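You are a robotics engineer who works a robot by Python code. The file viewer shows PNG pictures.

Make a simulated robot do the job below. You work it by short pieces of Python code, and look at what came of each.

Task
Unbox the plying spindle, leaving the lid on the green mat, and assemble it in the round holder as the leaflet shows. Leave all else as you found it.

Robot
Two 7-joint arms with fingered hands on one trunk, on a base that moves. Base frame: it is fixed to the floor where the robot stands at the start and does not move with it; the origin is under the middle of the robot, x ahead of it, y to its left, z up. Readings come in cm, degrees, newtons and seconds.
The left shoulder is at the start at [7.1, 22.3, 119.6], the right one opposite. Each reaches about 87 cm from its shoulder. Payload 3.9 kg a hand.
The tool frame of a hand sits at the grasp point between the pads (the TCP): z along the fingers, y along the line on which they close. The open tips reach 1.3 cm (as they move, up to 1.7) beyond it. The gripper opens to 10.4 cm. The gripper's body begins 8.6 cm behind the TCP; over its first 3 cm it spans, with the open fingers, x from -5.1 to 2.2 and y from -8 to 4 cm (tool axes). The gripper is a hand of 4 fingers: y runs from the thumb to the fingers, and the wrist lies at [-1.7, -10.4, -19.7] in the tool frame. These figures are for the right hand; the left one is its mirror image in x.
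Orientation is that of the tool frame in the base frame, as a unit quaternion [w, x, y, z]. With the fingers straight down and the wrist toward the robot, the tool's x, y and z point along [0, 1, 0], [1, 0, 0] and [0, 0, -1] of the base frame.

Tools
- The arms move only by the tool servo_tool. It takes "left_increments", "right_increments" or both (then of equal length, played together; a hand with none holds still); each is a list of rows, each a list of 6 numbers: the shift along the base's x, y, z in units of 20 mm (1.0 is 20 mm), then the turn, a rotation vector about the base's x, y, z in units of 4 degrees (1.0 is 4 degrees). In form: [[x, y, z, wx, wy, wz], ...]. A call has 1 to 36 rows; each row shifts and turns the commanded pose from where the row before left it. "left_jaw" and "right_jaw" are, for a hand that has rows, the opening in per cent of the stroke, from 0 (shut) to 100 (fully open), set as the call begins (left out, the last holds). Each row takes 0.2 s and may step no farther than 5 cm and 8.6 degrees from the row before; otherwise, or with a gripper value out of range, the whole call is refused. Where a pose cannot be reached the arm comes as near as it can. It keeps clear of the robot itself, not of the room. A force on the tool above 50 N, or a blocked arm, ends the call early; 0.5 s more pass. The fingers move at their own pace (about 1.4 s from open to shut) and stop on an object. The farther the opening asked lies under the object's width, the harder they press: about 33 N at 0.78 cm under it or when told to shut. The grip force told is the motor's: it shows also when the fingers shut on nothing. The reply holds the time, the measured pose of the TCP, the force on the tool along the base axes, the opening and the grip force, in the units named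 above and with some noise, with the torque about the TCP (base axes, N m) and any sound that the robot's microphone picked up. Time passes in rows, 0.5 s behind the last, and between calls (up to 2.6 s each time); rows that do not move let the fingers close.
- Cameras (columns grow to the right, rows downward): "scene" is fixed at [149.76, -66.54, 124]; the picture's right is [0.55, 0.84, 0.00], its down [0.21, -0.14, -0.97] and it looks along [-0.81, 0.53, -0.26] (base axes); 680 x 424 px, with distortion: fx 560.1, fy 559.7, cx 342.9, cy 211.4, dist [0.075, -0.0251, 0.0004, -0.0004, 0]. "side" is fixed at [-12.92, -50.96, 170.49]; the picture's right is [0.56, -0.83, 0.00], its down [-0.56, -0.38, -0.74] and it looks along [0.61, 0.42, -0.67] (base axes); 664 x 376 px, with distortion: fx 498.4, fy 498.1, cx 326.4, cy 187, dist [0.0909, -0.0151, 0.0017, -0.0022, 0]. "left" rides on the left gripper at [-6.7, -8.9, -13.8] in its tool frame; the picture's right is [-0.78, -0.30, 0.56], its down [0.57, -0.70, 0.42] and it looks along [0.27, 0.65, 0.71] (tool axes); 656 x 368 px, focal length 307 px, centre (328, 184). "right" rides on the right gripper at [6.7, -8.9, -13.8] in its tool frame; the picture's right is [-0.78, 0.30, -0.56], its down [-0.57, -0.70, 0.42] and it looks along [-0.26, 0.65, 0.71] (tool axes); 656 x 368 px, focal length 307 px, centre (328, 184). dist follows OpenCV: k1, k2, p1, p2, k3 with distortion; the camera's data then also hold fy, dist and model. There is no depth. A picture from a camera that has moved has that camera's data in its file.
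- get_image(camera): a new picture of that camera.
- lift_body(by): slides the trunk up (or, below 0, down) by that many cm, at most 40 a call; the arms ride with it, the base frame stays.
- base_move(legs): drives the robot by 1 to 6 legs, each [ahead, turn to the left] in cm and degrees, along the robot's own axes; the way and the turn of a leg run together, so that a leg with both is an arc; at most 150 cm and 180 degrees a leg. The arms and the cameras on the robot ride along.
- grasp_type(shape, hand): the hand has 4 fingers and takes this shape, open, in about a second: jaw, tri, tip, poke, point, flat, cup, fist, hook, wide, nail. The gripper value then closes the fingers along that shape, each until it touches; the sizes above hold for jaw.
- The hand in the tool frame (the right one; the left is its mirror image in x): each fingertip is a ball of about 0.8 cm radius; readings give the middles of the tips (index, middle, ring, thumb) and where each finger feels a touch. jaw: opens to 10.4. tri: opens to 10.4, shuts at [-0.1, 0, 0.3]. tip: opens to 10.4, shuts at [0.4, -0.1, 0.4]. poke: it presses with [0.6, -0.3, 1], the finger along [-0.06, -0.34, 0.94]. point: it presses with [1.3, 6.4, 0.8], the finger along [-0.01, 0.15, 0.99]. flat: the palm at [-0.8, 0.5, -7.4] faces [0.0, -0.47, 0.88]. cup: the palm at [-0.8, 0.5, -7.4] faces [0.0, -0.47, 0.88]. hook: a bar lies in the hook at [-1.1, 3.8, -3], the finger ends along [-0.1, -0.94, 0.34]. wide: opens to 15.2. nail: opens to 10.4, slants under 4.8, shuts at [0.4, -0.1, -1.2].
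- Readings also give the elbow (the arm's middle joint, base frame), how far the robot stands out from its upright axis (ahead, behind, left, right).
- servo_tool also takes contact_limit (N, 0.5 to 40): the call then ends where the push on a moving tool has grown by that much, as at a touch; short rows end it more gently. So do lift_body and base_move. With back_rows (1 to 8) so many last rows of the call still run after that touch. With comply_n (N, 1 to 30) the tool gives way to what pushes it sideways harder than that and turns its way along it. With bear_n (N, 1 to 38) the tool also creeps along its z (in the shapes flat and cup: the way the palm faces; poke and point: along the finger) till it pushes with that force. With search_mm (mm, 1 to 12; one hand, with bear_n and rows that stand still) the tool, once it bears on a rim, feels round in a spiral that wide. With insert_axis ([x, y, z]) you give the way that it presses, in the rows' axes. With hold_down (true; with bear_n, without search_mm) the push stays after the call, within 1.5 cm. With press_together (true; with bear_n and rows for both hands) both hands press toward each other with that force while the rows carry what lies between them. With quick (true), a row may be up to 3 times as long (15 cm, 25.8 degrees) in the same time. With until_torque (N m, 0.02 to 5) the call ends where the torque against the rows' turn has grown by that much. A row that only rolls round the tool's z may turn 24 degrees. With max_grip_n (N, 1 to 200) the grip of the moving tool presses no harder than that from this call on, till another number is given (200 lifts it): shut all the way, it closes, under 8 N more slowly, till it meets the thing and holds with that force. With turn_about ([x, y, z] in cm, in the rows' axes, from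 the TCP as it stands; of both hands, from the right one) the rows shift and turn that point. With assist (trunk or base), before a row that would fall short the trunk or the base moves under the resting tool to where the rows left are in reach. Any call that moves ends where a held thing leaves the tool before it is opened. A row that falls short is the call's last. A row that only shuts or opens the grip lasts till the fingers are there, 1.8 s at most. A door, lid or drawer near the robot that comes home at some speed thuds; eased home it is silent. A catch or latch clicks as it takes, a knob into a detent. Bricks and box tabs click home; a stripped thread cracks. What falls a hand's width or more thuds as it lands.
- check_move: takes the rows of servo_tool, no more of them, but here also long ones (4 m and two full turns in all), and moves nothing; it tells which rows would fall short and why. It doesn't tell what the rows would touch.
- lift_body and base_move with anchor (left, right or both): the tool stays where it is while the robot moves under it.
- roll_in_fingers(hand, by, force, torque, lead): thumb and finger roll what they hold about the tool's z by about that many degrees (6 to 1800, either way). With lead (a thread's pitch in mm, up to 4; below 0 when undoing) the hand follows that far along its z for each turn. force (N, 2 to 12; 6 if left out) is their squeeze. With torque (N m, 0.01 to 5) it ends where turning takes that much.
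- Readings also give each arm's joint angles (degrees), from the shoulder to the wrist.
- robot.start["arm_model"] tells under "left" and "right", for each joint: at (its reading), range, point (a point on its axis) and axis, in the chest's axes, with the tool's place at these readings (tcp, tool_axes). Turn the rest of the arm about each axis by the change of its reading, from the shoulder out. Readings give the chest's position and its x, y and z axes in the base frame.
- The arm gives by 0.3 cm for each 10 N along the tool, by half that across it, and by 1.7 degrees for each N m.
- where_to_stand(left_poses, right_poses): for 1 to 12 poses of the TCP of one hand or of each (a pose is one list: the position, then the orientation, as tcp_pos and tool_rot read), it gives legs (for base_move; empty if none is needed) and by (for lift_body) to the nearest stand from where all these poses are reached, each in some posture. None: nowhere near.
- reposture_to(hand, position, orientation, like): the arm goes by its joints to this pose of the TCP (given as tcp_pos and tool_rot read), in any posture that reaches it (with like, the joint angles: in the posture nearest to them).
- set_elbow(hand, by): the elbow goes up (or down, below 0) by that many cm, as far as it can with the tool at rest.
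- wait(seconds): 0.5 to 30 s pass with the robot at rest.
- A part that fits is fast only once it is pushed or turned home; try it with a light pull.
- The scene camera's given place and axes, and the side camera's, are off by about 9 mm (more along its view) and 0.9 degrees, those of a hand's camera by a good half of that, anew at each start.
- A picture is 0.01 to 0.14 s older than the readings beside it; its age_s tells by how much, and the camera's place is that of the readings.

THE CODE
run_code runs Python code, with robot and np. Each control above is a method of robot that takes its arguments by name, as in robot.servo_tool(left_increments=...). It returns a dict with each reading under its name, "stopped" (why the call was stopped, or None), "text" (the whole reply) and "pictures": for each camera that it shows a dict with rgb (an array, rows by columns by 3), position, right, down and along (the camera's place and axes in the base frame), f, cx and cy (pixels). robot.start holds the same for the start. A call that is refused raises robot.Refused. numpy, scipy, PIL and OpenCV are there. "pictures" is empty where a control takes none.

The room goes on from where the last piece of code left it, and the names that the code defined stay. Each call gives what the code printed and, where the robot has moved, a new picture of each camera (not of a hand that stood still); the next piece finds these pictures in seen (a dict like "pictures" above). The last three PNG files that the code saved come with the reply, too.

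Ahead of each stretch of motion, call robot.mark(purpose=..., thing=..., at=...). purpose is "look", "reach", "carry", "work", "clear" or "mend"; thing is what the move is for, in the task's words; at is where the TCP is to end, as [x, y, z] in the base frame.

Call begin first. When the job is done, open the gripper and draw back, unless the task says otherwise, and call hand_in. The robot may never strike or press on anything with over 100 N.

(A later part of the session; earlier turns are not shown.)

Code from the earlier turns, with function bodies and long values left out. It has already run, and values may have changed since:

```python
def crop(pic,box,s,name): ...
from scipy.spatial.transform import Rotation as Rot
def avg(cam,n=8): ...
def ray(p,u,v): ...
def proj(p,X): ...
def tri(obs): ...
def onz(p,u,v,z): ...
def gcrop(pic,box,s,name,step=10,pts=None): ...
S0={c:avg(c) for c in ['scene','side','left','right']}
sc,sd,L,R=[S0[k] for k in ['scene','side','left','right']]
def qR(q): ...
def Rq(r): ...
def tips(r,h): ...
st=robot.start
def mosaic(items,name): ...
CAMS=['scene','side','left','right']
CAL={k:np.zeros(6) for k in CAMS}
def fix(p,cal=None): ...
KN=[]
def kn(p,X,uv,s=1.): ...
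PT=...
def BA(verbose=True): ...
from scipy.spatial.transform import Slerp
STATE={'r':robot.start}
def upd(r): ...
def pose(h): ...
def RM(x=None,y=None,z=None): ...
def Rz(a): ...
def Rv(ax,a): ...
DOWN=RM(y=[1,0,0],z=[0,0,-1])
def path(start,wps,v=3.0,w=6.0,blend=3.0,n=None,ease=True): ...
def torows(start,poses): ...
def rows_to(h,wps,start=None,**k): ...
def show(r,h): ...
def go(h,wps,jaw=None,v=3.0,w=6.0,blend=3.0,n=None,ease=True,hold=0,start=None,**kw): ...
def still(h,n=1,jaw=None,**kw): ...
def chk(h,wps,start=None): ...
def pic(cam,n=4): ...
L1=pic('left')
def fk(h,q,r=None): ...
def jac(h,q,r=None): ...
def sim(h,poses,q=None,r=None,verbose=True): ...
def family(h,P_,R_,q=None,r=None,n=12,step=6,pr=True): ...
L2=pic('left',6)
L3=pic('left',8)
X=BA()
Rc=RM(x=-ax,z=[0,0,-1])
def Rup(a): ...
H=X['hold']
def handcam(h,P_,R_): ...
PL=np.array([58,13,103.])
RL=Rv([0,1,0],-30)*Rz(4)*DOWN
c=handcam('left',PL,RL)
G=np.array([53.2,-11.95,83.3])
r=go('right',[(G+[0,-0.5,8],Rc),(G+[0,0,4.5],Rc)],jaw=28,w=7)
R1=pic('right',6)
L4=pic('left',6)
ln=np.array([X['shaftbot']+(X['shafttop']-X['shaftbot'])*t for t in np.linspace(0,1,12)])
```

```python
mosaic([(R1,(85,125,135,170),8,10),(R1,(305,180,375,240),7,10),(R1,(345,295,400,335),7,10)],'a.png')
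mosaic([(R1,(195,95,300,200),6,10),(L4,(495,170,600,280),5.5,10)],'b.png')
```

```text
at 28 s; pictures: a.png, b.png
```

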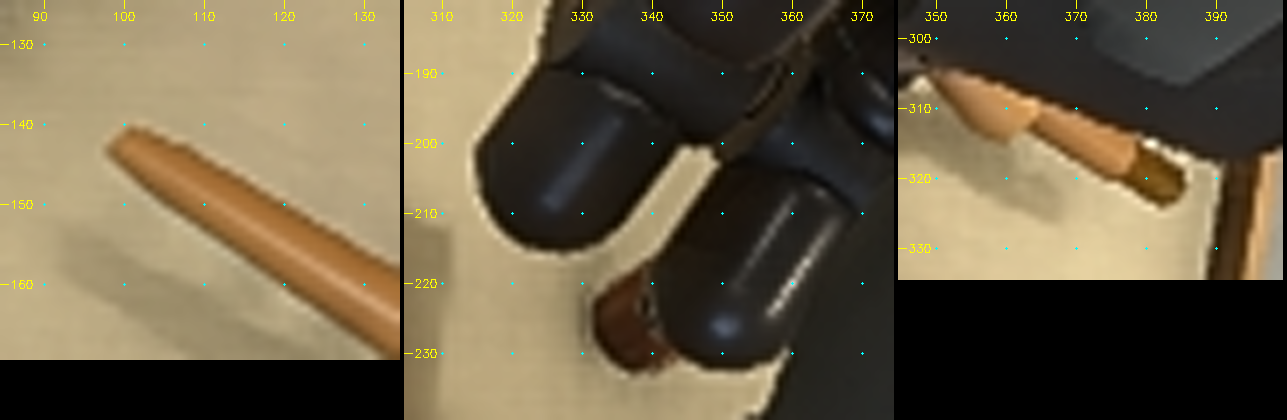

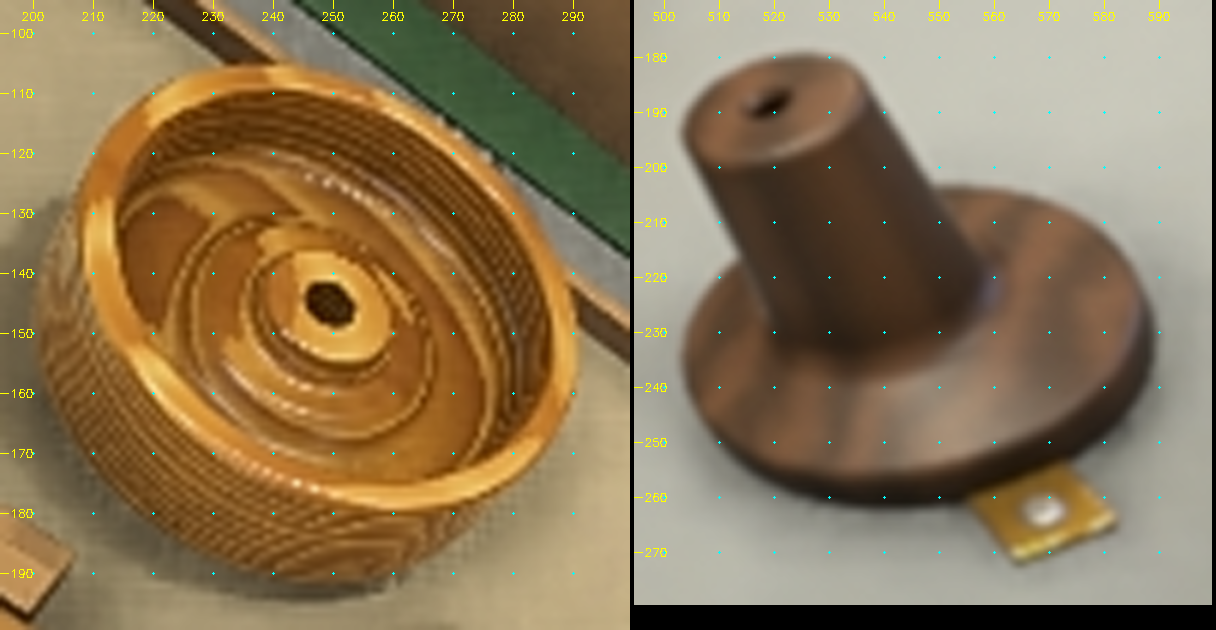

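```python
rR1=dict(STATE['r'])
t=tips(rR1,'right')
KN.append((R1,t[0],np.array([326.6,203.6]),1.));KN.append((R1,t[1],np.array([351,220.7]),1.))
PT['shaftbot'].append((R1,98.7,141.8));PT['whorlhub'].append((R1,249.5,145.2));PT['shafttop'].append((R1,384.3,322));PT['matNR'].append((R1,145.3,19))
PT['hold'].append((L4,519.3,188.3));PT['hold'].append((L2,352.7,26));PT['tabN'].append((L4,569,262.3));PT['tabN'].append((L2,396,91));PT['tabN'].append((L3,380.3,62.8))
X=BA()
```

```text
scene [-0.53  0.63 -0.45 -0.01 -0.02 -0.48]
side [-0.18 -0.02 -0.11  0.27  0.22  0.1 ]
left [-0.29  0.17 -0.17 -0.1  -0.28  0.08]
right [ 0.25  0.58 -0.32  0.61 -0.1  -0.1 ]
lidFL [65.38 -1.63 86.03] [('scene', [-0.2, 0.2]), ('side', [-0.5, 0.1]), ('left', [-0.7, -0.4]), ('right', [-0.1, 0.6])]
lidNL [37.62 -0.04 86.02] [('scene', [-0.9, -0.2]), ('side', [-0.5, 0.3]), ('left', [-0.2, -0.2])]
lidNR [ 37.02 -13.98  86.04] [('scene', [0.3, 0.1]), ('side', [0.1, 0.3])]
lidFR [ 64.67 -15.62  86.01] [('scene', [-0.5, -0.1]), ('right', [-0.0, -0.4])]
boxNR [ 37.14 -13.97  80.1 ] [('scene', [0.2, -0.1]), ('side', [0.1, 0.2])]
hold [75.05  0.39 87.67] [('scene', [0.4, -0.3]), ('side', [-0.2, -0.2]), ('left', [-0.6, 0.1]), ('left', [0.1, -0.4]), ('left', [1.0, 0.3])]
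matFL [66.46 17.94 80.22] [('scene', [0.1, 0.1]), ('side', [0.2, 0.0]), ('left', [0.0, 0.2])]
matFR [65.43  0.59 80.21] [('scene', [-0.1, -0.1]), ('left', [-0.1, -0.1])]
matNL [34.93 19.74 80.21] [('scene', [-0.2, -0.2]), ('side', [-0.0, -0.2])]
matNR [33.89  2.42 80.23] [('side', [-0.0, 0.0]), ('left', [-0.3, -0.1]), ('right', [-0.5, 0.0])]
tabN [70.15  0.67 80.53] [('left', [0.2, 0.5]), ('right', [0.1, -1.0]), ('left', [0.1, -0.8]), ('left', [0.5, 0.2]), ('left', [0.1, 0.4])]
tabF [80.16  0.01 80.42] [('scene', [0.0, -0.0]), ('right', [0.0, 0.0])]
labFL [48.85 -9.03 86.03] [('side', [0.2, 0.4]), ('left', [-0.2, -0.4]), ('scene', [0.3, 0.2]), ('left', [0.1, 0.3])]
labFR [ 48.64 -12.43  86.03] [('side', [0.1, 0.3]), ('right', [-0.0, -0.1]), ('scene', [-0.4, 0.0]), ('left', [-0.1, -0.0])]
whorlhole [79.9   9.78 81.88] [('scene', [-0.6, 0.3]), ('side', [0.4, 0.2]), ('left', [-1.0, 0.1])]
hookbase [56.8  -6.19 83.02] [('left', [1.4, -0.5]), ('left', [-0.7, 0.5]), ('side', [-0.0, -0.4]), ('scene', [0.3, -0.0])]
whorlhub [46.89 -5.63 83.48] [('left', [0.5, 0.5]), ('side', [-0.1, -0.2]), ('scene', [0.7, -0.2]), ('right', [1.0, 0.5])]
shafttop [ 62.08 -12.44  83.  ] [('left', [0.7, 0.5]), ('side', [0.0, -0.4]), ('scene', [0.5, 0.1]), ('right', [0.6, 0.0])]
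shaftbot [ 39.73 -11.13  82.87] [('side', [-0.2, 0.1]), ('scene', [0.1, -0.3]), ('right', [0.0, 0.1])]
collar [ 59.63 -12.33  83.06] [('left', [0.2, 0.1]), ('side', [0.1, -0.7]), ('scene', [0.2, 0.2])]
[('left', [-1.4, -1.8]), ('left', [-0.8, -1.6]), ('left', [-3.3, -5.2]), ('right', [-2.1, -1.9]), ('right', [-4.5, -1.9]), ('right', [-4.1, -9.2]), ('scene', [-0.8, 0.4]), ('scene', [-0.8, 1.1]), ('scene', [-0.6, -0.6]), ('scene', [0.8, 0.5]), ('scene', [0.1, -0.1]), ('scene', [-0.1, 0.0]), ('scene', [0.6, -0.0]), ('side', [0.4, 0.2]), ('side', [0.4, 0.4]), ('side', [0.7, -0.3]), ('side', [-0.1, -0.4]), ('side', [-0.4, -0.3]), ('side', [-0.1, -0.1]), ('left', [-2.7, -0.9]), ('left', [-1.5, -1.3]), ('right', [0.4, 0.8]), ('right', [-0.9, 0.2])]
at 28 s; pictures: none, as the robot has not moved
```

```python
g=robot.get_image(camera='right');print(g['text'][:600]);print(g.keys())
MOUNT={}
for h in('left','right'):
    p0=robot.start['pictures'][h];R0=qR(robot.start[h+'_tool_rot'])
    M0=np.stack([p0['right'],p0['down'],p0['along']],1)
    MOUNT[h]=(R0.inv().apply(p0['position']-np.array(robot.start[h+'_tcp_pos'])),R0.inv().as_matrix()@M0)
    print(MOUNT[h])
def toolof(p):
    c,Mt=MOUNT[p['cam']];M=np.stack([p['right'],p['down'],p['along']],1)
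    Rt=Rot.from_matrix(M@Mt.T);return p['position']-Rt.apply(c),Rt
for p in(R1,S0['right'],L1,S0['left']):
    t,Rt=toolof(p);print(t,np.round(Rq(Rt),4))
print(rR1['right_tcp_pos'],rR1['right_tool_rot'])
```

```text
taken
dict_keys(['stopped', 'text', 'taken', 'pictures'])
(array([ -6.726,  -9.021, -13.75 ]), array([[-0.776,  0.571,  0.268],
       [-0.294, -0.703,  0.647],
       [ 0.558,  0.424,  0.714]]))
(array([  6.66,  -8.9 , -13.78]), array([[-0.776, -0.573, -0.264],
       [ 0.297, -0.701,  0.648],
       [-0.556,  0.425,  0.714]]))
[ 53.048 -11.733  87.724] [-0.002  0.028  1.    -0.001]
[ 48.17 -31.91 106.69] [-0.     0.707  0.707  0.   ]
[51.509 -7.971 91.342] [-0.     0.708  0.706 -0.   ]
[41.33 14.4  99.94] [-0.     0.708  0.706  0.   ]
[53.33, -11.77, 87.85] [-0.002, 0.028, 1.0, 0.0]
at 28 s; pictures: none, as the robot has not moved
```

```python
for h in('right','left'):
    for i in range(4):
        p=robot.get_image(camera=h)['pictures'][h];p['cam']=h
        t,Rt=toolof(p);print(h,p['position'],t,np.round(Rq(Rt),4),p['age_s'])
print({k:(v['position']) for k,v in seen.items()})
print(R1['position'],L4['position'])
print(robot.start['arm_model']['right']['tcp'],robot.start['chest position'])
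```

```text
right [ 45.95 -20.23 101.54] [ 53.048 -11.733  87.724] [-0.002  0.028  1.    -0.001] 0.029
right [ 45.95 -20.23 101.54] [ 53.048 -11.733  87.724] [-0.002  0.028  1.    -0.001] 0.029
right [ 45.95 -20.23 101.54] [ 53.048 -11.733  87.724] [-0.002  0.028  1.    -0.001] 0.029
right [ 45.95 -20.23 101.54] [ 53.048 -11.733  87.724] [-0.002  0.028  1.    -0.001] 0.029
left [ 43.81   6.01 110.78] [ 58.094  13.264 103.098] [0.189 0.661 0.705 0.175] 0.015
left [ 43.81   6.01 110.78] [ 58.094  13.264 103.098] [0.189 0.661 0.705 0.175] 0.015
left [ 43.81   6.01 110.78] [ 58.094  13.264 103.098] [0.189 0.661 0.705 0.175] 0.015
left [ 43.81   6.01 110.78] [ 58.094  13.264 103.098] [0.189 0.661 0.705 0.175] 0.015
{'scene': array([149.76, -66.54, 124.  ]), 'right': array([ 45.95, -20.23, 101.54]), 'left': array([ 43.81,   6.01, 110.78]), 'side': array([-12.92, -50.96, 170.49])}
[ 45.95 -20.23 101.54] [ 43.81   6.01 110.78]
[48.25, -31.9, -12.9] [0.03, -0.03, 119.57]
at 28 s; pictures: none, as the robot has not moved
```

```python
for p,rd in((L1,[51.37,-7.97,91.42]),(L2,[50.36,9.78,91.98]),(L3,[50.34,9.98,87.42]),(L4,[58.05,13.11,102.9])):
    t,Rt=toolof(p);print(t-rd)
o=robot.check_move(right_increments=[[0]*6]);print(o['text'])
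print(tips(rR1,'right'))
o=robot.check_move(left_increments=[[0]*6]);print(o['text'])
print(fk('right',rR1['right_joint angles'])[0], rR1['chest position'],rR1['chest axes'],rR1['left_tcp_pos'],rR1['robot x, y, heading'])
```

```text
[ 0.139 -0.001 -0.078]
[0.206 0.093 0.096]
[0.17  0.011 0.162]
[0.044 0.154 0.198]
every row is in reach
right fingertips at the last pose, as now bent (base frame): [[52.5, -9.6, 87.5], [54.5, -9.6, 87.5], [56.2, -12.7, 93.3], [53.1, -14.1, 87.6]]
[[ 52.534  -9.512  87.463]
 [ 54.464  -9.56   87.396]
 [ 56.316 -12.658  93.218]
 [ 53.259 -14.09   87.5  ]]
every row is in reach
left fingertips at the last pose, as now bent (base frame): [[61.0, 12.3, 104.2], [60.9, 14.4, 104.1], [60.5, 16.5, 104.4], [55.4, 13.0, 101.1]]
[ 53.294 -11.738  87.825] [0.03, 0.04, 119.61] [[1.0, 0.0, -0.0002], [0.0, 1.0, 0.0], [0.0002, 0.0, 1.0]] [58.07, 13.11, 102.88] [0.1, 0.19, -0.2]
at 28 s; pictures: scene, side
```

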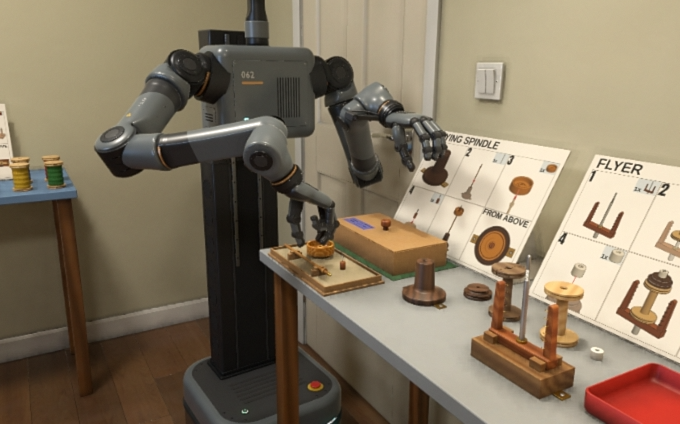

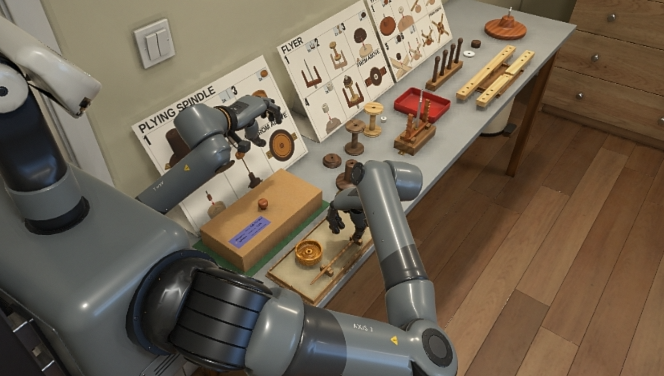

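```python
MOUNT['right']=(np.array([6.7,-8.9,-13.8]),MOUNT['right'][1]);MOUNT['left']=(np.array([-6.7,-8.9,-13.8]),MOUNT['left'][1])
RD={id(L):(st['left_tcp_pos'],st['left_tool_rot']),id(R):(st['right_tcp_pos'],st['right_tool_rot']),
id(L1):([51.37,-7.97,91.42],[-0.001,0.707,0.707,0]),id(L2):([50.36,9.78,91.98],[0.001,0.708,0.706,0.001]),
id(L3):([50.34,9.98,87.42],[0.002,0.707,0.707,0.001]),id(L4):([58.06,13.11,102.89],[0.188,0.659,0.707,0.175]),id(R1):(rR1['right_tcp_pos'],rR1['right_tool_rot'])}
HP=[L,R,L1,L2,L3,L4,R1]
for p in HP: p['pos_given']=np.array(p['position'])
# tips in tool frame
TK=[(L,st['left_fingertips'][0],(323,163),1.5),(L,st['left_fingertips'][1],(299,182),1.5),(R,st['right_fingertips'][0],(339,162),1.5),(R,st['right_fingertips'][1],(364,181.5),1.5),
(L1,[-0.97,3.26,0.35],(333.5,192.5),1.),(L1,[1.1,3.31,0.39],(308,210.5),1.),(R1,rR1['right_fingertips'][0],(326.6,203.6),1.),(R1,rR1['right_fingertips'][1],(351,220.7),1.)]
KN0=[k for k in KN if k[0]['cam'] in('scene','side')]
def setmode(mode):
    global KN
    for p in HP:
        p['position']=p['pos_given'].copy()
        if mode=='B':
            t,Rt=toolof(p);p['position']=p['position']+(np.array(RD[id(p)][0])-t)
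    KN=list(KN0)
    for p,tp,uv,s in TK:
        t,Rt=toolof(p);KN.append((p,t+Rt.apply(tp),np.array(uv,float),s))
def cost(X):
    e=[(proj(fix(p),X[n])-(u,v)) for n in PT for p,u,v in PT[n] if p['cam'] in('left','right')]
    k=[(proj(fix(p),Y)-uv) for p,Y,uv,s in KN if p['cam'] in('left','right')]
    return np.sqrt(np.mean(np.square(e))),np.sqrt(np.mean(np.square(k)))
for m in 'AB':
    setmode(m);X=BA(False);print(m,cost(X),{k:CAL[k].round(2) for k in('left','right')});print({n:X[n].round(2) for n in('hold','shaftbot','shafttop','whorlhub','hookbase','matFL')})
```

```text
A (np.float64(0.5385615582432537), np.float64(1.2894298424753052)) {'left': array([-0.26,  0.17, -0.21, -0.16, -0.26,  0.13]), 'right': array([ 0.05,  0.51, -0.3 ,  0.56,  0.05, -0.22])}
{'hold': array([74.99,  0.36, 87.62]), 'shaftbot': array([ 39.65, -11.17,  82.86]), 'shafttop': array([ 61.96, -12.44,  82.99]), 'whorlhub': array([46.81, -5.65, 83.47]), 'hookbase': array([56.73, -6.21, 83.01]), 'matFL': array([66.4 , 17.92, 80.17])}
B (np.float64(0.27060781444464915), np.float64(0.6685473886965888)) {'left': array([-0.35,  0.1 , -0.04, -0.19, -0.18,  0.2 ]), 'right': array([-0.07,  0.48, -0.13,  0.53,  0.07, -0.02])}
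{'hold': array([75.05,  0.37, 87.58]), 'shaftbot': array([ 39.82, -11.07,  82.83]), 'shafttop': array([ 62.04, -12.43,  82.96]), 'whorlhub': array([46.89, -5.63, 83.45]), 'hookbase': array([56.77, -6.14, 82.92]), 'matFL': array([66.56, 17.95, 80.19])}
at 28 s; pictures: none, as the robot has not moved
```

```python
for p in HP: p['axes_given']=[np.array(p[k]) for k in('right','down','along')]
# orthonormal mounts, symmetric
def ortho(M): U,_,V=np.linalg.svd(M);return U@V
Mr=ortho(MOUNT['right'][1]);Ml=np.diag([-1,1,1])@Mr@np.diag([-1,1,1]);print(Ml,MOUNT['left'][1])
MOUNT['right']=(MOUNT['right'][0],Mr);MOUNT['left']=(MOUNT['left'][0],Ml)
def setpose(p,t,q):
    c,Mt=MOUNT[p['cam']];Rt=qR(q) if not isinstance(q,Rot) else q
    p['position']=np.array(t)+Rt.apply(c);p['right'],p['down'],p['along']=(Rt.as_matrix()@Mt).T
for p in HP: setpose(p,*RD[id(p)])
KN=list(KN0)
for p,tp,uv,s in TK:
    t,Rt=toolof(p);KN.append((p,t+Rt.apply(tp),np.array(uv,float),s))
X=BA(False);print(cost(X),{k:CAL[k].round(2) for k in CAMS});print({n:X[n].round(2) for n in('hold','shaftbot','shafttop','collar','whorlhub','hookbase','matFL')})
def pic(cam,n=4):
    p=avg(cam,n);p['cam']=cam
    if cam in('left','right'):
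        r=STATE['r'];setpose(p,r[cam+'_tcp_pos'],r[cam+'_tool_rot']);p['tips']=np.array(r[cam+'_fingertips'])
    return p
def handcam(h,P_,R_):
    p=dict(S0[h]);setpose(p,P_,R_);return fix(p)
ln=np.array([X['shaftbot']+(X['shafttop']-X['shaftbot'])*t for t in np.linspace(0,1,12)])
gcrop(R1,(80,90,400,340),4,'a.png',20,proj(fix(R1),np.vstack([ln,tips(rR1,'right'),X['whorlhub'],X['hookbase']])))
```

```text
[[-0.776  0.573  0.264]
 [-0.297 -0.701  0.648]
 [ 0.556  0.425  0.714]] [[-0.776  0.571  0.268]
 [-0.294 -0.703  0.647]
 [ 0.558  0.424  0.714]]
(np.float64(0.31193994025568034), np.float64(0.6771842753836148)) {'scene': array([-0.6 ,  0.67, -0.5 , -0.01,  0.04, -0.49]), 'side': array([-0.07, -0.04,  0.13,  0.26,  0.16,  0.17]), 'left': array([-0.35,  0.09, -0.08, -0.37, -0.38,  0.1 ]), 'right': array([-0.06,  0.51, -0.08,  0.62,  0.03, -0.03])}
{'hold': array([75.07,  0.42, 87.58]), 'shaftbot': array([ 39.84, -11.06,  82.83]), 'shafttop': array([ 62.05, -12.38,  82.91]), 'collar': array([ 59.54, -12.25,  82.96]), 'whorlhub': array([46.89, -5.61, 83.43]), 'hookbase': array([56.78, -6.09, 82.95]), 'matFL': array([66.56, 17.96, 80.22])}
at 28 s; pictures: a.png
```

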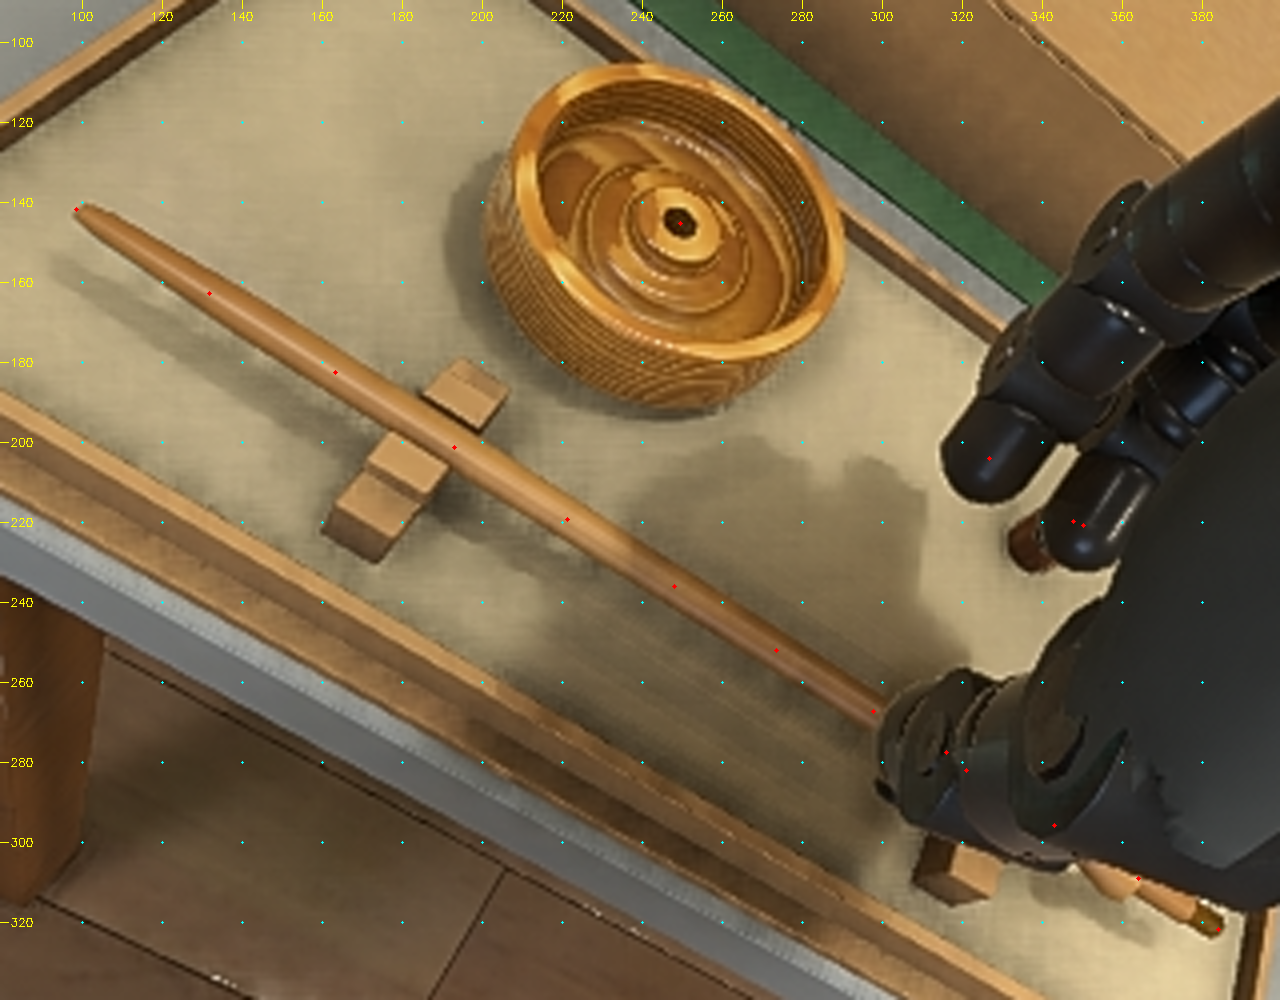

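```python
G=np.array([53.2,-11.8,83.17])
r=go('right',[(G,Rc)],v=1.6)
r=still('right',1,jaw=0,max_grip_n=15)
print(r['right_fingertips'])
```

```text
t 29.1 stopped: None {'tcp_pos': [53.12, -11.87, 83.08], 'tool_rot': [-0.002, 0.029, 1.0, 0.0], 'wrist_force': [0.3, -0.3, -0.5], 'ft_torque': [-0.03, -0.02, -0.02], 'grip_width': 2.85, 'finger_force': 0.2, 'joint angles': [31.4, 45.8, -37.4, 101.4, 81.7, -70.1, -46.5], 'elbow': [23.71, -40.17, 103.48]}
  extra {"right joints allow a turn about the tool's z of": [160.0, -150.0], 'stops so far': 1}
t 31.0 stopped: None {'tcp_pos': [53.13, -11.88, 83.08], 'tool_rot': [-0.002, 0.028, 1.0, -0.001], 'wrist_force': [-1.1, -0.6, 0.1], 'ft_torque': [-0.01, 0.02, 0.02], 'grip_width': 0.27, 'finger_force': 15.2, 'joint angles': [31.5, 45.8, -37.4, 101.4, 81.7, -70.1, -46.5], 'elbow': [23.71, -40.17, 103.48]}
  extra {'left_mean force': [0.18, -0.02, 0.02], 'right_mean force': [0.06, -0.09, 0.11], 'right_touch': [[0.67, 0.17, 0.23], [-1.1, 0.25, 0.24], None, [-0.05, -0.39, 0.1]], "right joints allow a turn about the tool's z of": [160.0, -150.0], 'stops so far': 1}
[[0.69, 0.67, 0.33], [-1.09, 0.72, 0.3], [-3.01, -0.66, -5.93], [0.0, -0.95, 0.21]]
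at 31 s; pictures: scene, right, side
```

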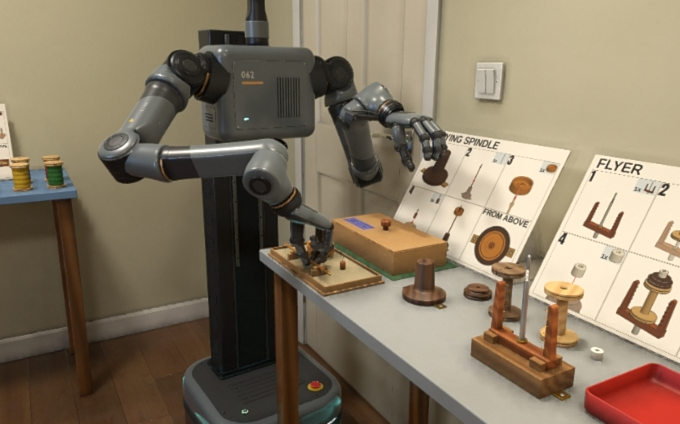

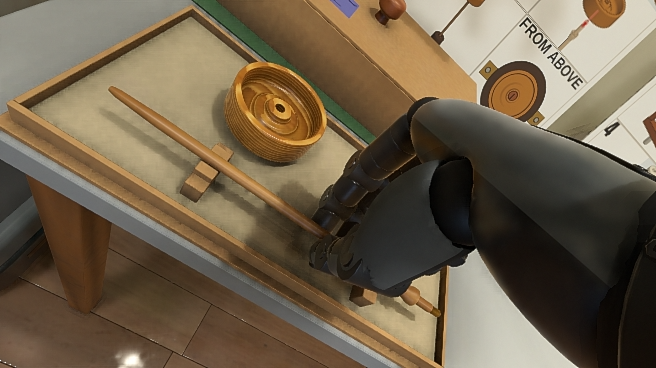

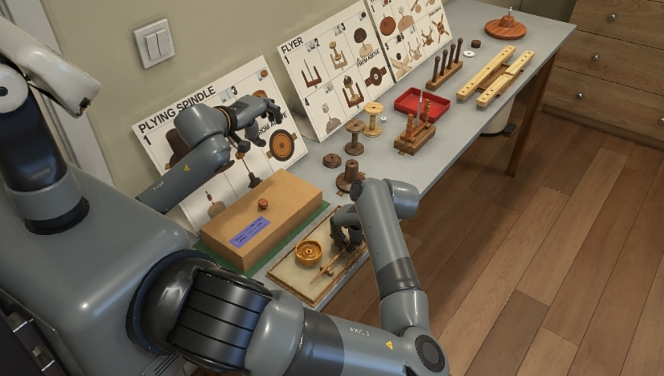

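```python
R2=pic('right',6);rR2=dict(STATE['r'])
gcrop(R2,(90,50,460,340),3.4,'a.png',20,proj(fix(R2),np.vstack([ln,X['whorlhub']])))
H=X['hold']
def swing(a,z=104):
    Rf=Rup(a);Rm=Slerp([0,1],Rot.concatenate([Rc,Rf]))(.5)
    return [(G+[0,0,5],Rc),((62.5,-7.5,99.5),Rm),((H[0],H[1],z),Rf)]
for a in(0,15,25):
    ps=path(pose('right'),swing(a),v=2.8,w=6.5)
    o=sim('right',ps,verbose=False);Q=np.array([x[0] for x in o]);print(a,len(ps),np.abs(np.diff(Q,axis=0)).max(0).round(0),Q[-1].round(0),min(p[2]+R_.apply([13.3,0,0])[2] for p,R_ in ps[4:]))
    o=sim('right',path(ps[-1],[(H+[0,0,7.5],Rup(a))],v=1),q=Q[-1],verbose=False);Q=np.array([x[0] for x in o]);print('   ',np.abs(np.diff(Q,axis=0)).max(0).round(1),Q[-1].round(0))
```

```text
0 18 [1. 5. 1. 6. 7. 7. 2.] [ 35.  20. -37.  86.   3. -13. -57.] 88.46850826641683
    [0.7 0.8 0.2 1.4 0.6 1.4 0.7] [ 29.  13. -35.  75.  -1.  -1. -62.]
15 18 [5. 3. 7. 5. 8. 8. 9.] [  51.   42.  -55.   91.   80.   -1. -105.] 88.49198912936507
    [1.7 0.9 4.  1.5 1.3 3.3 2.5] [ 57.  40. -77.  80.  73.  20. -92.]
25 19 [ 2.  4.  2.  6.  7.  4. 15.] [  41.   25.  -22.   82.  101.  -37. -147.] 88.48422107024972
    [0.5 1.  0.7 1.6 0.6 0.8 2.1] [  37.   17.  -18.   70.  106.  -42. -165.]
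at 31 s; pictures: a.png
```

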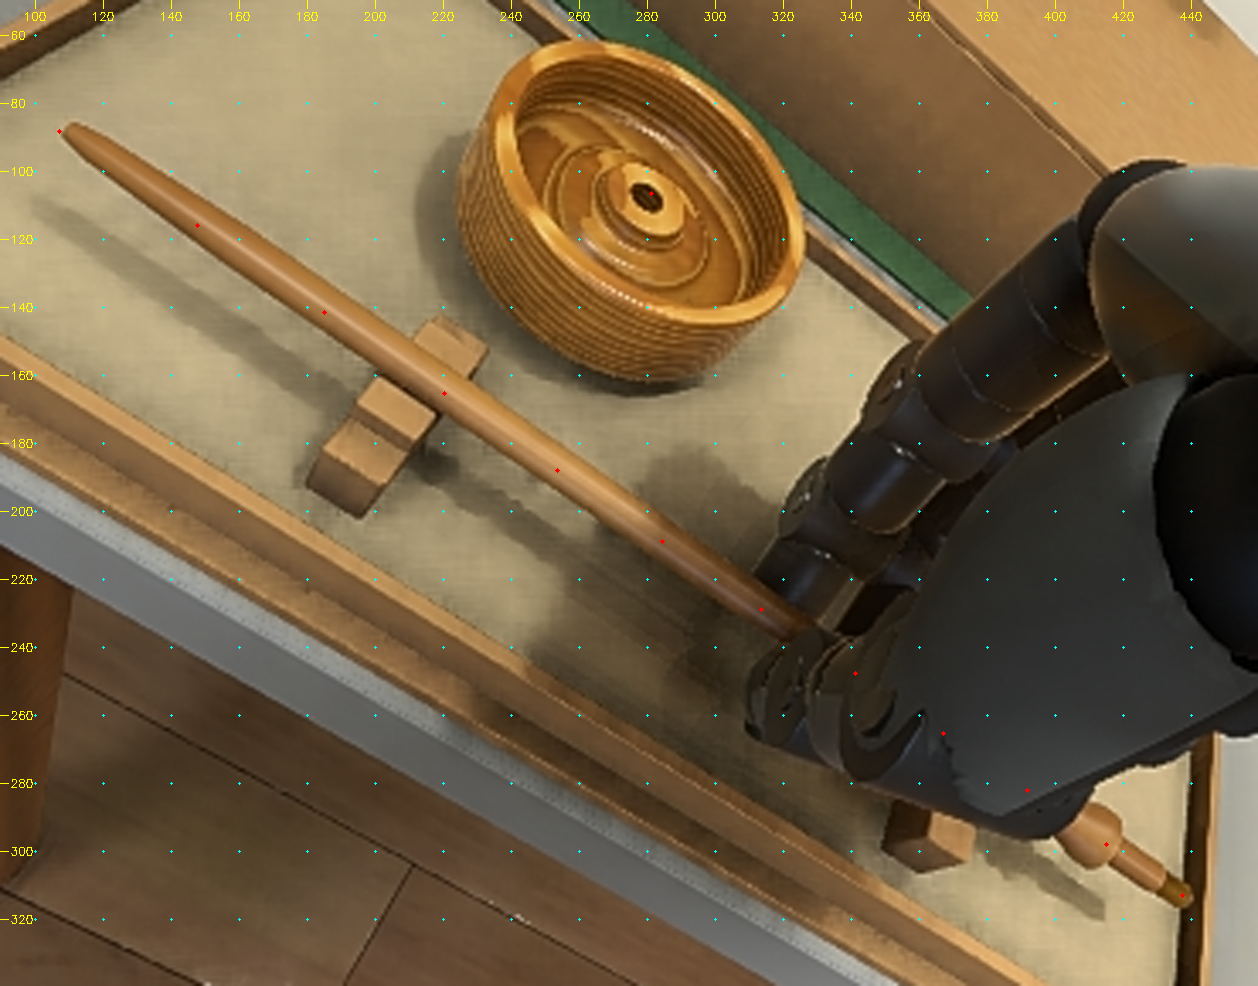

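```python
robot.mark(purpose='carry',thing='shaft',at=[75.07,0.42,96.0])
wp=swing(0,104);wp[-1]=((H[0]-.2,H[1]+.1,104),Rup(0))
r=go('right',[(pose('right')[0]+[0,0,2],Rc)]+wp,v=2.4,w=5.5,blend=2.5,hold=1)
print(r['right_fingertips'])
R3=pic('right',6);L5=pic('left',6);sc3=pic('scene',8);sd3=pic('side',8);rR3=dict(STATE['r'])
```

```text
t 35.6 stopped: None {'tcp_pos': [74.88, 0.61, 104.06], 'tool_rot': [0.709, 0.002, 0.705, 0.002], 'wrist_force': [0.6, -0.3, 0.8], 'ft_torque': [0.02, 0.04, -0.01], 'grip_width': 0.12, 'finger_force': 15.2, 'joint angles': [34.3, 19.0, -36.7, 86.5, 2.4, -12.8, -56.8], 'elbow': [26.52, -27.98, 97.99]}
  extra {'right_touch': [[0.83, 0.3, 0.18], [-1.13, 0.22, 0.24], None, [0.03, -0.35, 0.19]], "right joints allow a turn about the tool's z of": [60.0, -110.0], 'stops so far': 1}
[[0.74, 0.82, 0.4], [-1.12, 0.68, 0.45], [-3.06, -0.43, -6.28], [0.0, -1.0, 0.21]]
at 36 s; pictures: scene, right, side
```

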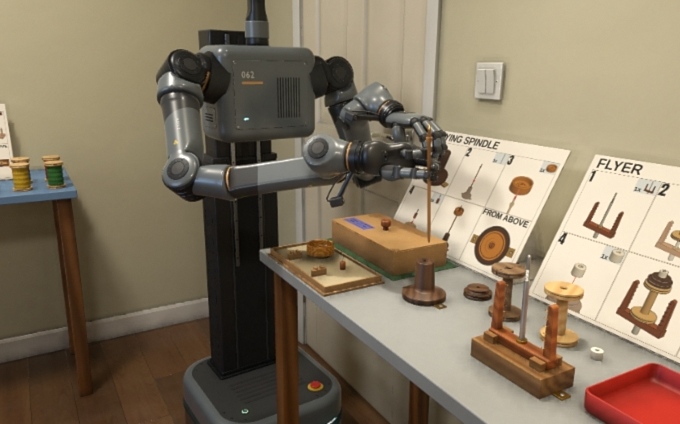

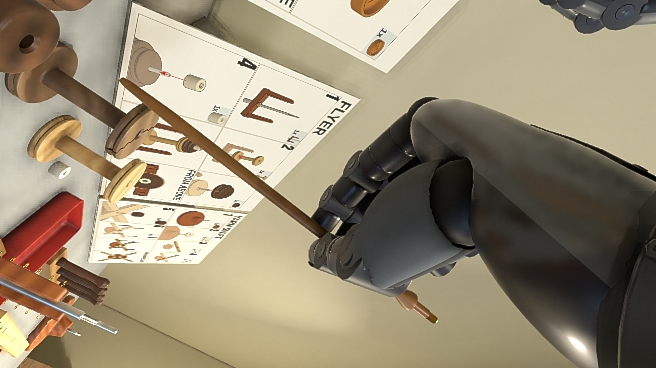

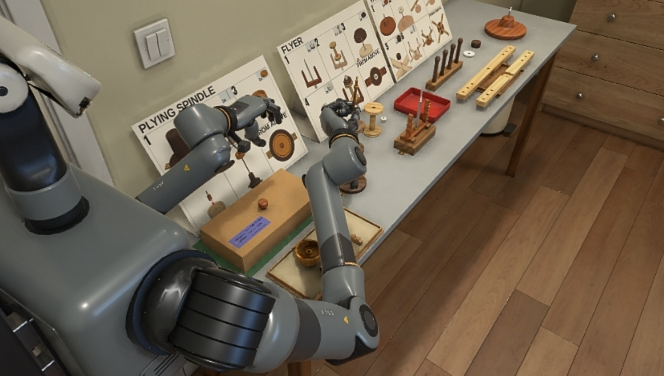

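```python
mosaic([(R3,(0,10,170,130),5,10),(R3,(390,280,450,335),6,10)],'a.png')
mosaic([(L5,(380,0,560,230),4.2,10),(sc3,(405,115,450,275),6,10)],'b.png')
```

```text
at 36 s; pictures: a.png, b.png
```

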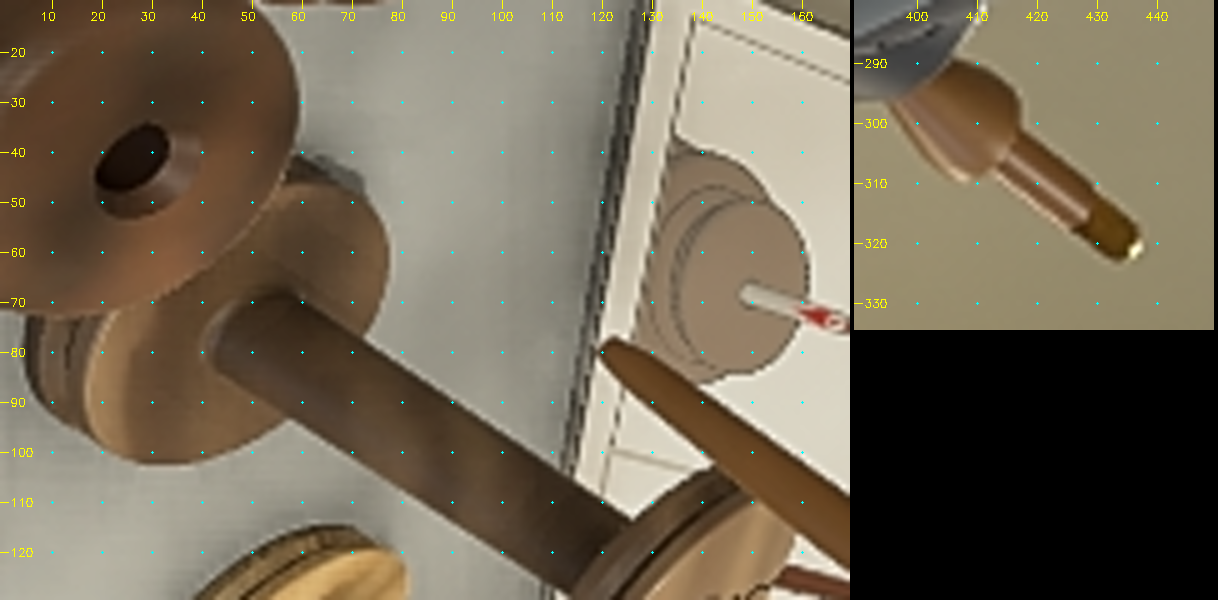

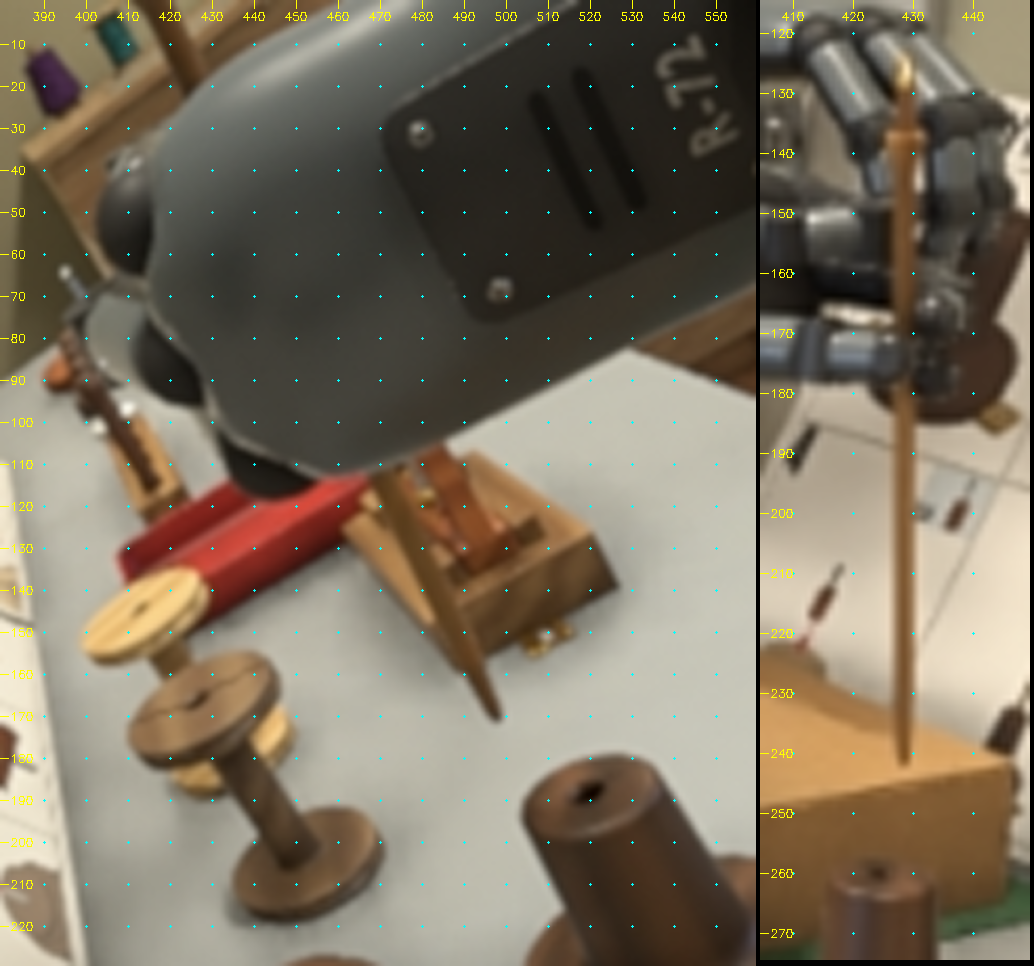

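```python
print('hole pred',proj(fix(R3),H))
PT['hold'].append((R3,28.2,43.5))
PT['tip3']=[(R3,120.5,78.6),(L5,498,170.7),(sc3,428.5,241.8)]
PT['top3']=[(R3,436,321.3),(sc3,428.2,123.7)]
PT['whorlhub'].append((R2,280,107.7))
X=BA(False);print(cost(X))
for n in('hold','tip3','top3','whorlhub'):print(n,X[n],[(proj(fix(p),X[n])-(u,v)).round(1).tolist() for p,u,v in PT[n]])
d=X['top3']-X['tip3'];print(np.linalg.norm(d),np.degrees(d[:2]/d[2]))
P3,Rr3=pose('right');print(Rr3.inv().apply(X['tip3']-P3),Rr3.inv().apply(X['top3']-P3))
gcrop(R3,(0,10,70,80),12,'a.png',10,proj(fix(R3),[X['hold']+[.45*np.cos(a),.45*np.sin(a),0] for a in np.linspace(0,6.28,16)]+[X['hold']+[1.45*np.cos(a),1.45*np.sin(a),0] for a in np.linspace(0,6.28,30)]))
```

```text
hole pred [29.38  40.328]
(np.float64(0.34359021787886485), np.float64(0.6691446369365808))
hold [75.212  0.4   87.523] [[0.3, 0.0], [-0.0, -0.1], [-0.1, 0.6], [0.1, -0.5], [0.0, -0.5], [-0.0, -0.2]]
tip3 [74.913  1.435 90.855] [[0.1, 0.1], [0.3, 0.4], [0.2, 0.1]]
top3 [ 74.966  -0.032 112.986] [[0.1, 0.1], [0.3, 0.3]]
whorlhub [46.896 -5.609 83.368] [[0.1, 0.1], [-0.2, 0.2], [0.5, 0.0], [-0.4, 0.7], [0.5, -0.4]]
22.17969353214119 [ 0.137 -3.799]
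[13.21   0.75  -0.042] [-8.929 -0.592  0.136]
at 36 s; pictures: a.png
```

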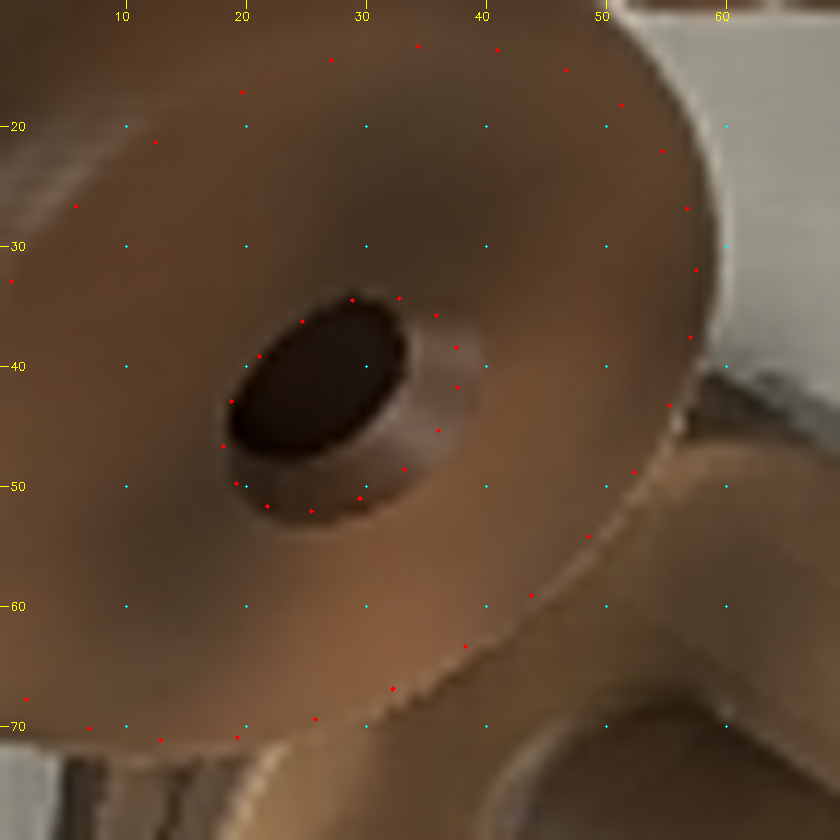

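```python
H=X['hold'].copy()
tipT=Rr3.inv().apply(X['tip3']-P3);axT=Rr3.inv().apply(d/np.linalg.norm(d))
def align(Rcur,axT):
    a=Rcur.apply(axT);c=np.cross(a,[0,0,1.]);return Rot.from_rotvec(c/np.linalg.norm(c)*np.arcsin(np.linalg.norm(c)))*Rcur
Ri=align(Rr3,axT);Pi=H+[0,0,0.7]-Ri.apply(tipT);print(Pi)
r=go('right',[(Pi,Ri)],n=5,hold=1)
print(r['right_fingertips'])
R4=pic('right',6);L6=pic('left',6);sc4=pic('scene',8)
P4,Rr4=pose('right');tp=P4+Rr4.apply(tipT);tt=tp+Rr4.apply(axT)*22.18;print(tp,tt)
pp=[H,tp,tt]
mosaic([(R4,(70,50,170,130),5,10,proj(fix(R4),pp)),(R4,(400,290,450,335),5,10,proj(fix(R4),pp)),(L6,(490,160,545,210),7,10,proj(fix(L6),pp))],'a.png')
mosaic([(sc4,(405,125,450,275),6,10,proj(fix(sc4),pp))],'b.png')
```

```text
[ 75.148   0.45  101.454]
t 37.0 stopped: None {'tcp_pos': [75.1, 0.25, 101.5], 'tool_rot': [0.711, -0.02, 0.703, -0.02], 'wrist_force': [0.0, -0.1, 0.2], 'ft_torque': [-0.02, 0.02, -0.01], 'grip_width': 0.12, 'finger_force': 14.8, 'joint angles': [34.1, 19.2, -38.2, 83.6, 1.2, -11.0, -58.2], 'elbow': [26.2, -28.11, 98.07]}
  extra {'right_touch': [[0.83, 0.23, 0.21], [-1.09, 0.23, 0.2], None, [-0.02, -0.33, 0.27]], "right joints allow a turn about the tool's z of": [70.0, -110.0], 'stops so far': 1}
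[[0.74, 0.82, 0.4], [-1.12, 0.68, 0.45], [-3.06, -0.43, -6.28], [0.0, -1.0, 0.21]]
[75.208  0.252 88.269] [ 75.135   0.164 110.449]
at 37 s; pictures: scene, right, side, a.png, b.png
```

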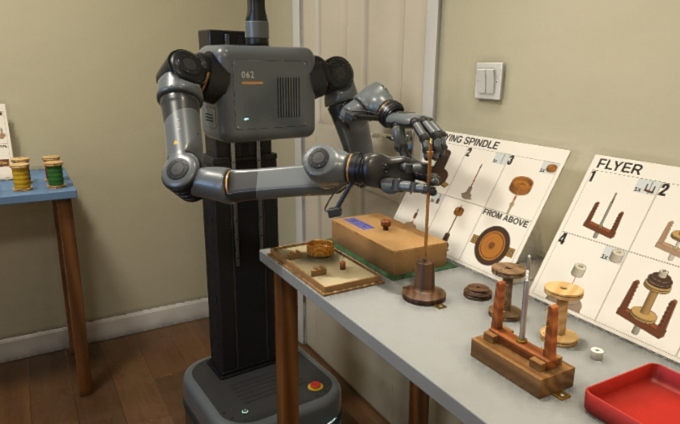

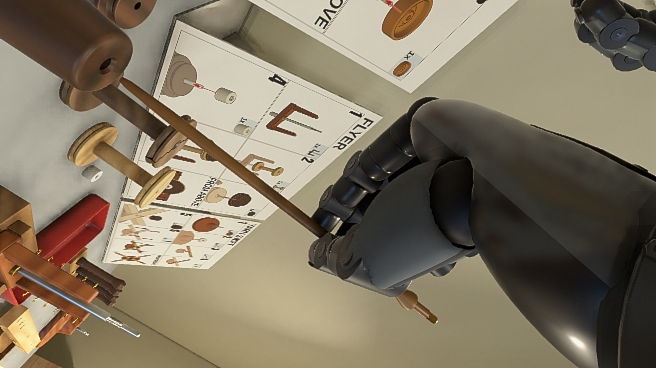

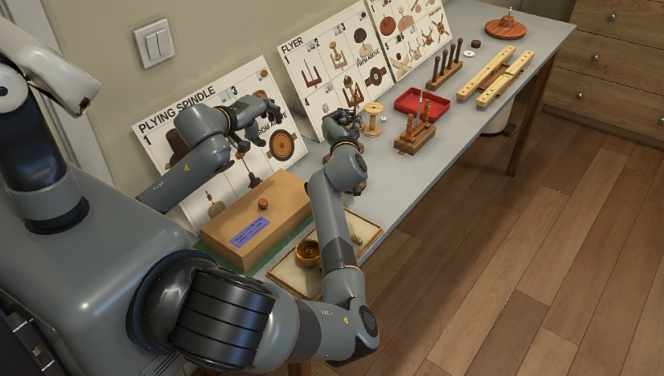

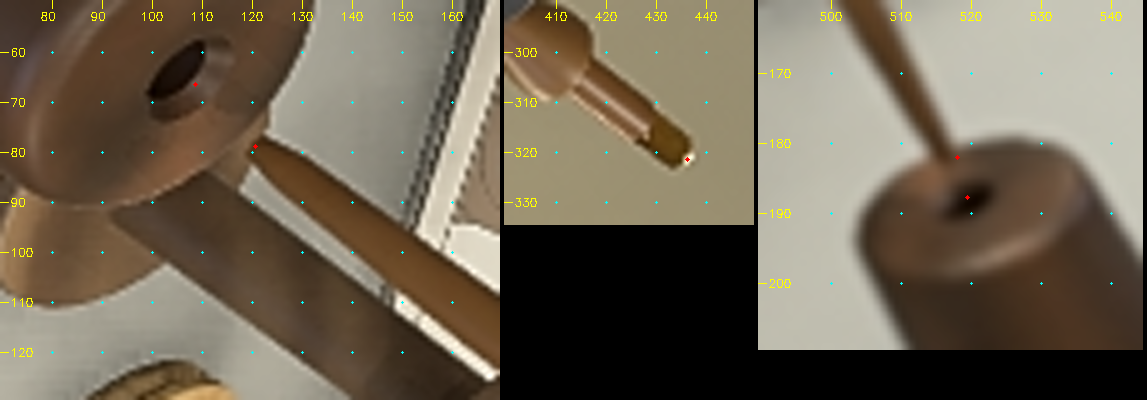

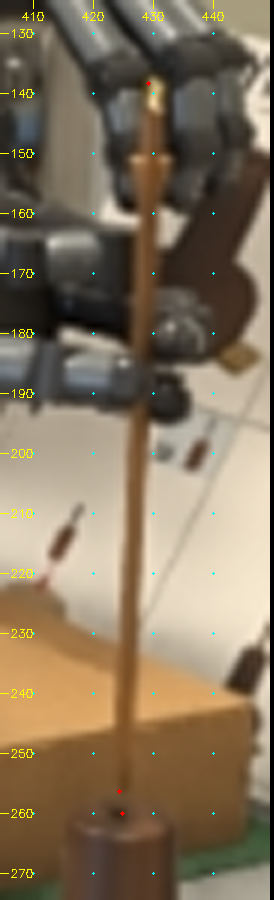

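```python
robot.mark(purpose='work',thing='shaft',at=[75.1,0.35,95.8])
rows=[[0,0.04,-0.2,0,0,0]]+[[0,0,-0.225,0,0,0]]*16
r=upd(robot.servo_tool(right_increments=rows,contact_limit=5));show(r,'right');print(r['right_fingertips'])
P5,Rr5=pose('right');print('tip',P5+Rr5.apply(tipT))
```

```text
t 40.3 stopped: stopped in row 14 (right hand): the force on the tool changed by as much as was asked; the commanded pose now lies on the row's line, as far along as the tool got {'tcp_pos': [75.44, 0.31, 95.94], 'tool_rot': [0.71, -0.018, 0.704, -0.019], 'wrist_force': [5.4, 0.2, 0.3], 'ft_torque': [0.02, -0.01, -0.03], 'grip_width': 0.1, 'finger_force': 14.8, 'joint angles': [30.9, 14.3, -36.6, 75.4, -2.0, -3.4, -61.1], 'elbow': [24.88, -26.15, 96.36]}
  extra {'right_touch': [[0.7, 0.41, -0.35], None, None, [-0.04, -0.03, -0.3]], "right joints allow a turn about the tool's z of": [90.0, -120.0], 'stops so far': 1, 'stopped in row 14 (right hand)': "the force on the tool changed by as much as was asked; the commanded pose now lies on the row's line, as far along as the tool got"}
[[0.71, 0.58, 0.31], [-1.03, 0.32, 0.15], [-3.06, -0.43, -6.28], [0.03, -0.35, 0.09]]
tip [75.511  0.368 82.709]
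at 40 s; pictures: scene, right, side
```

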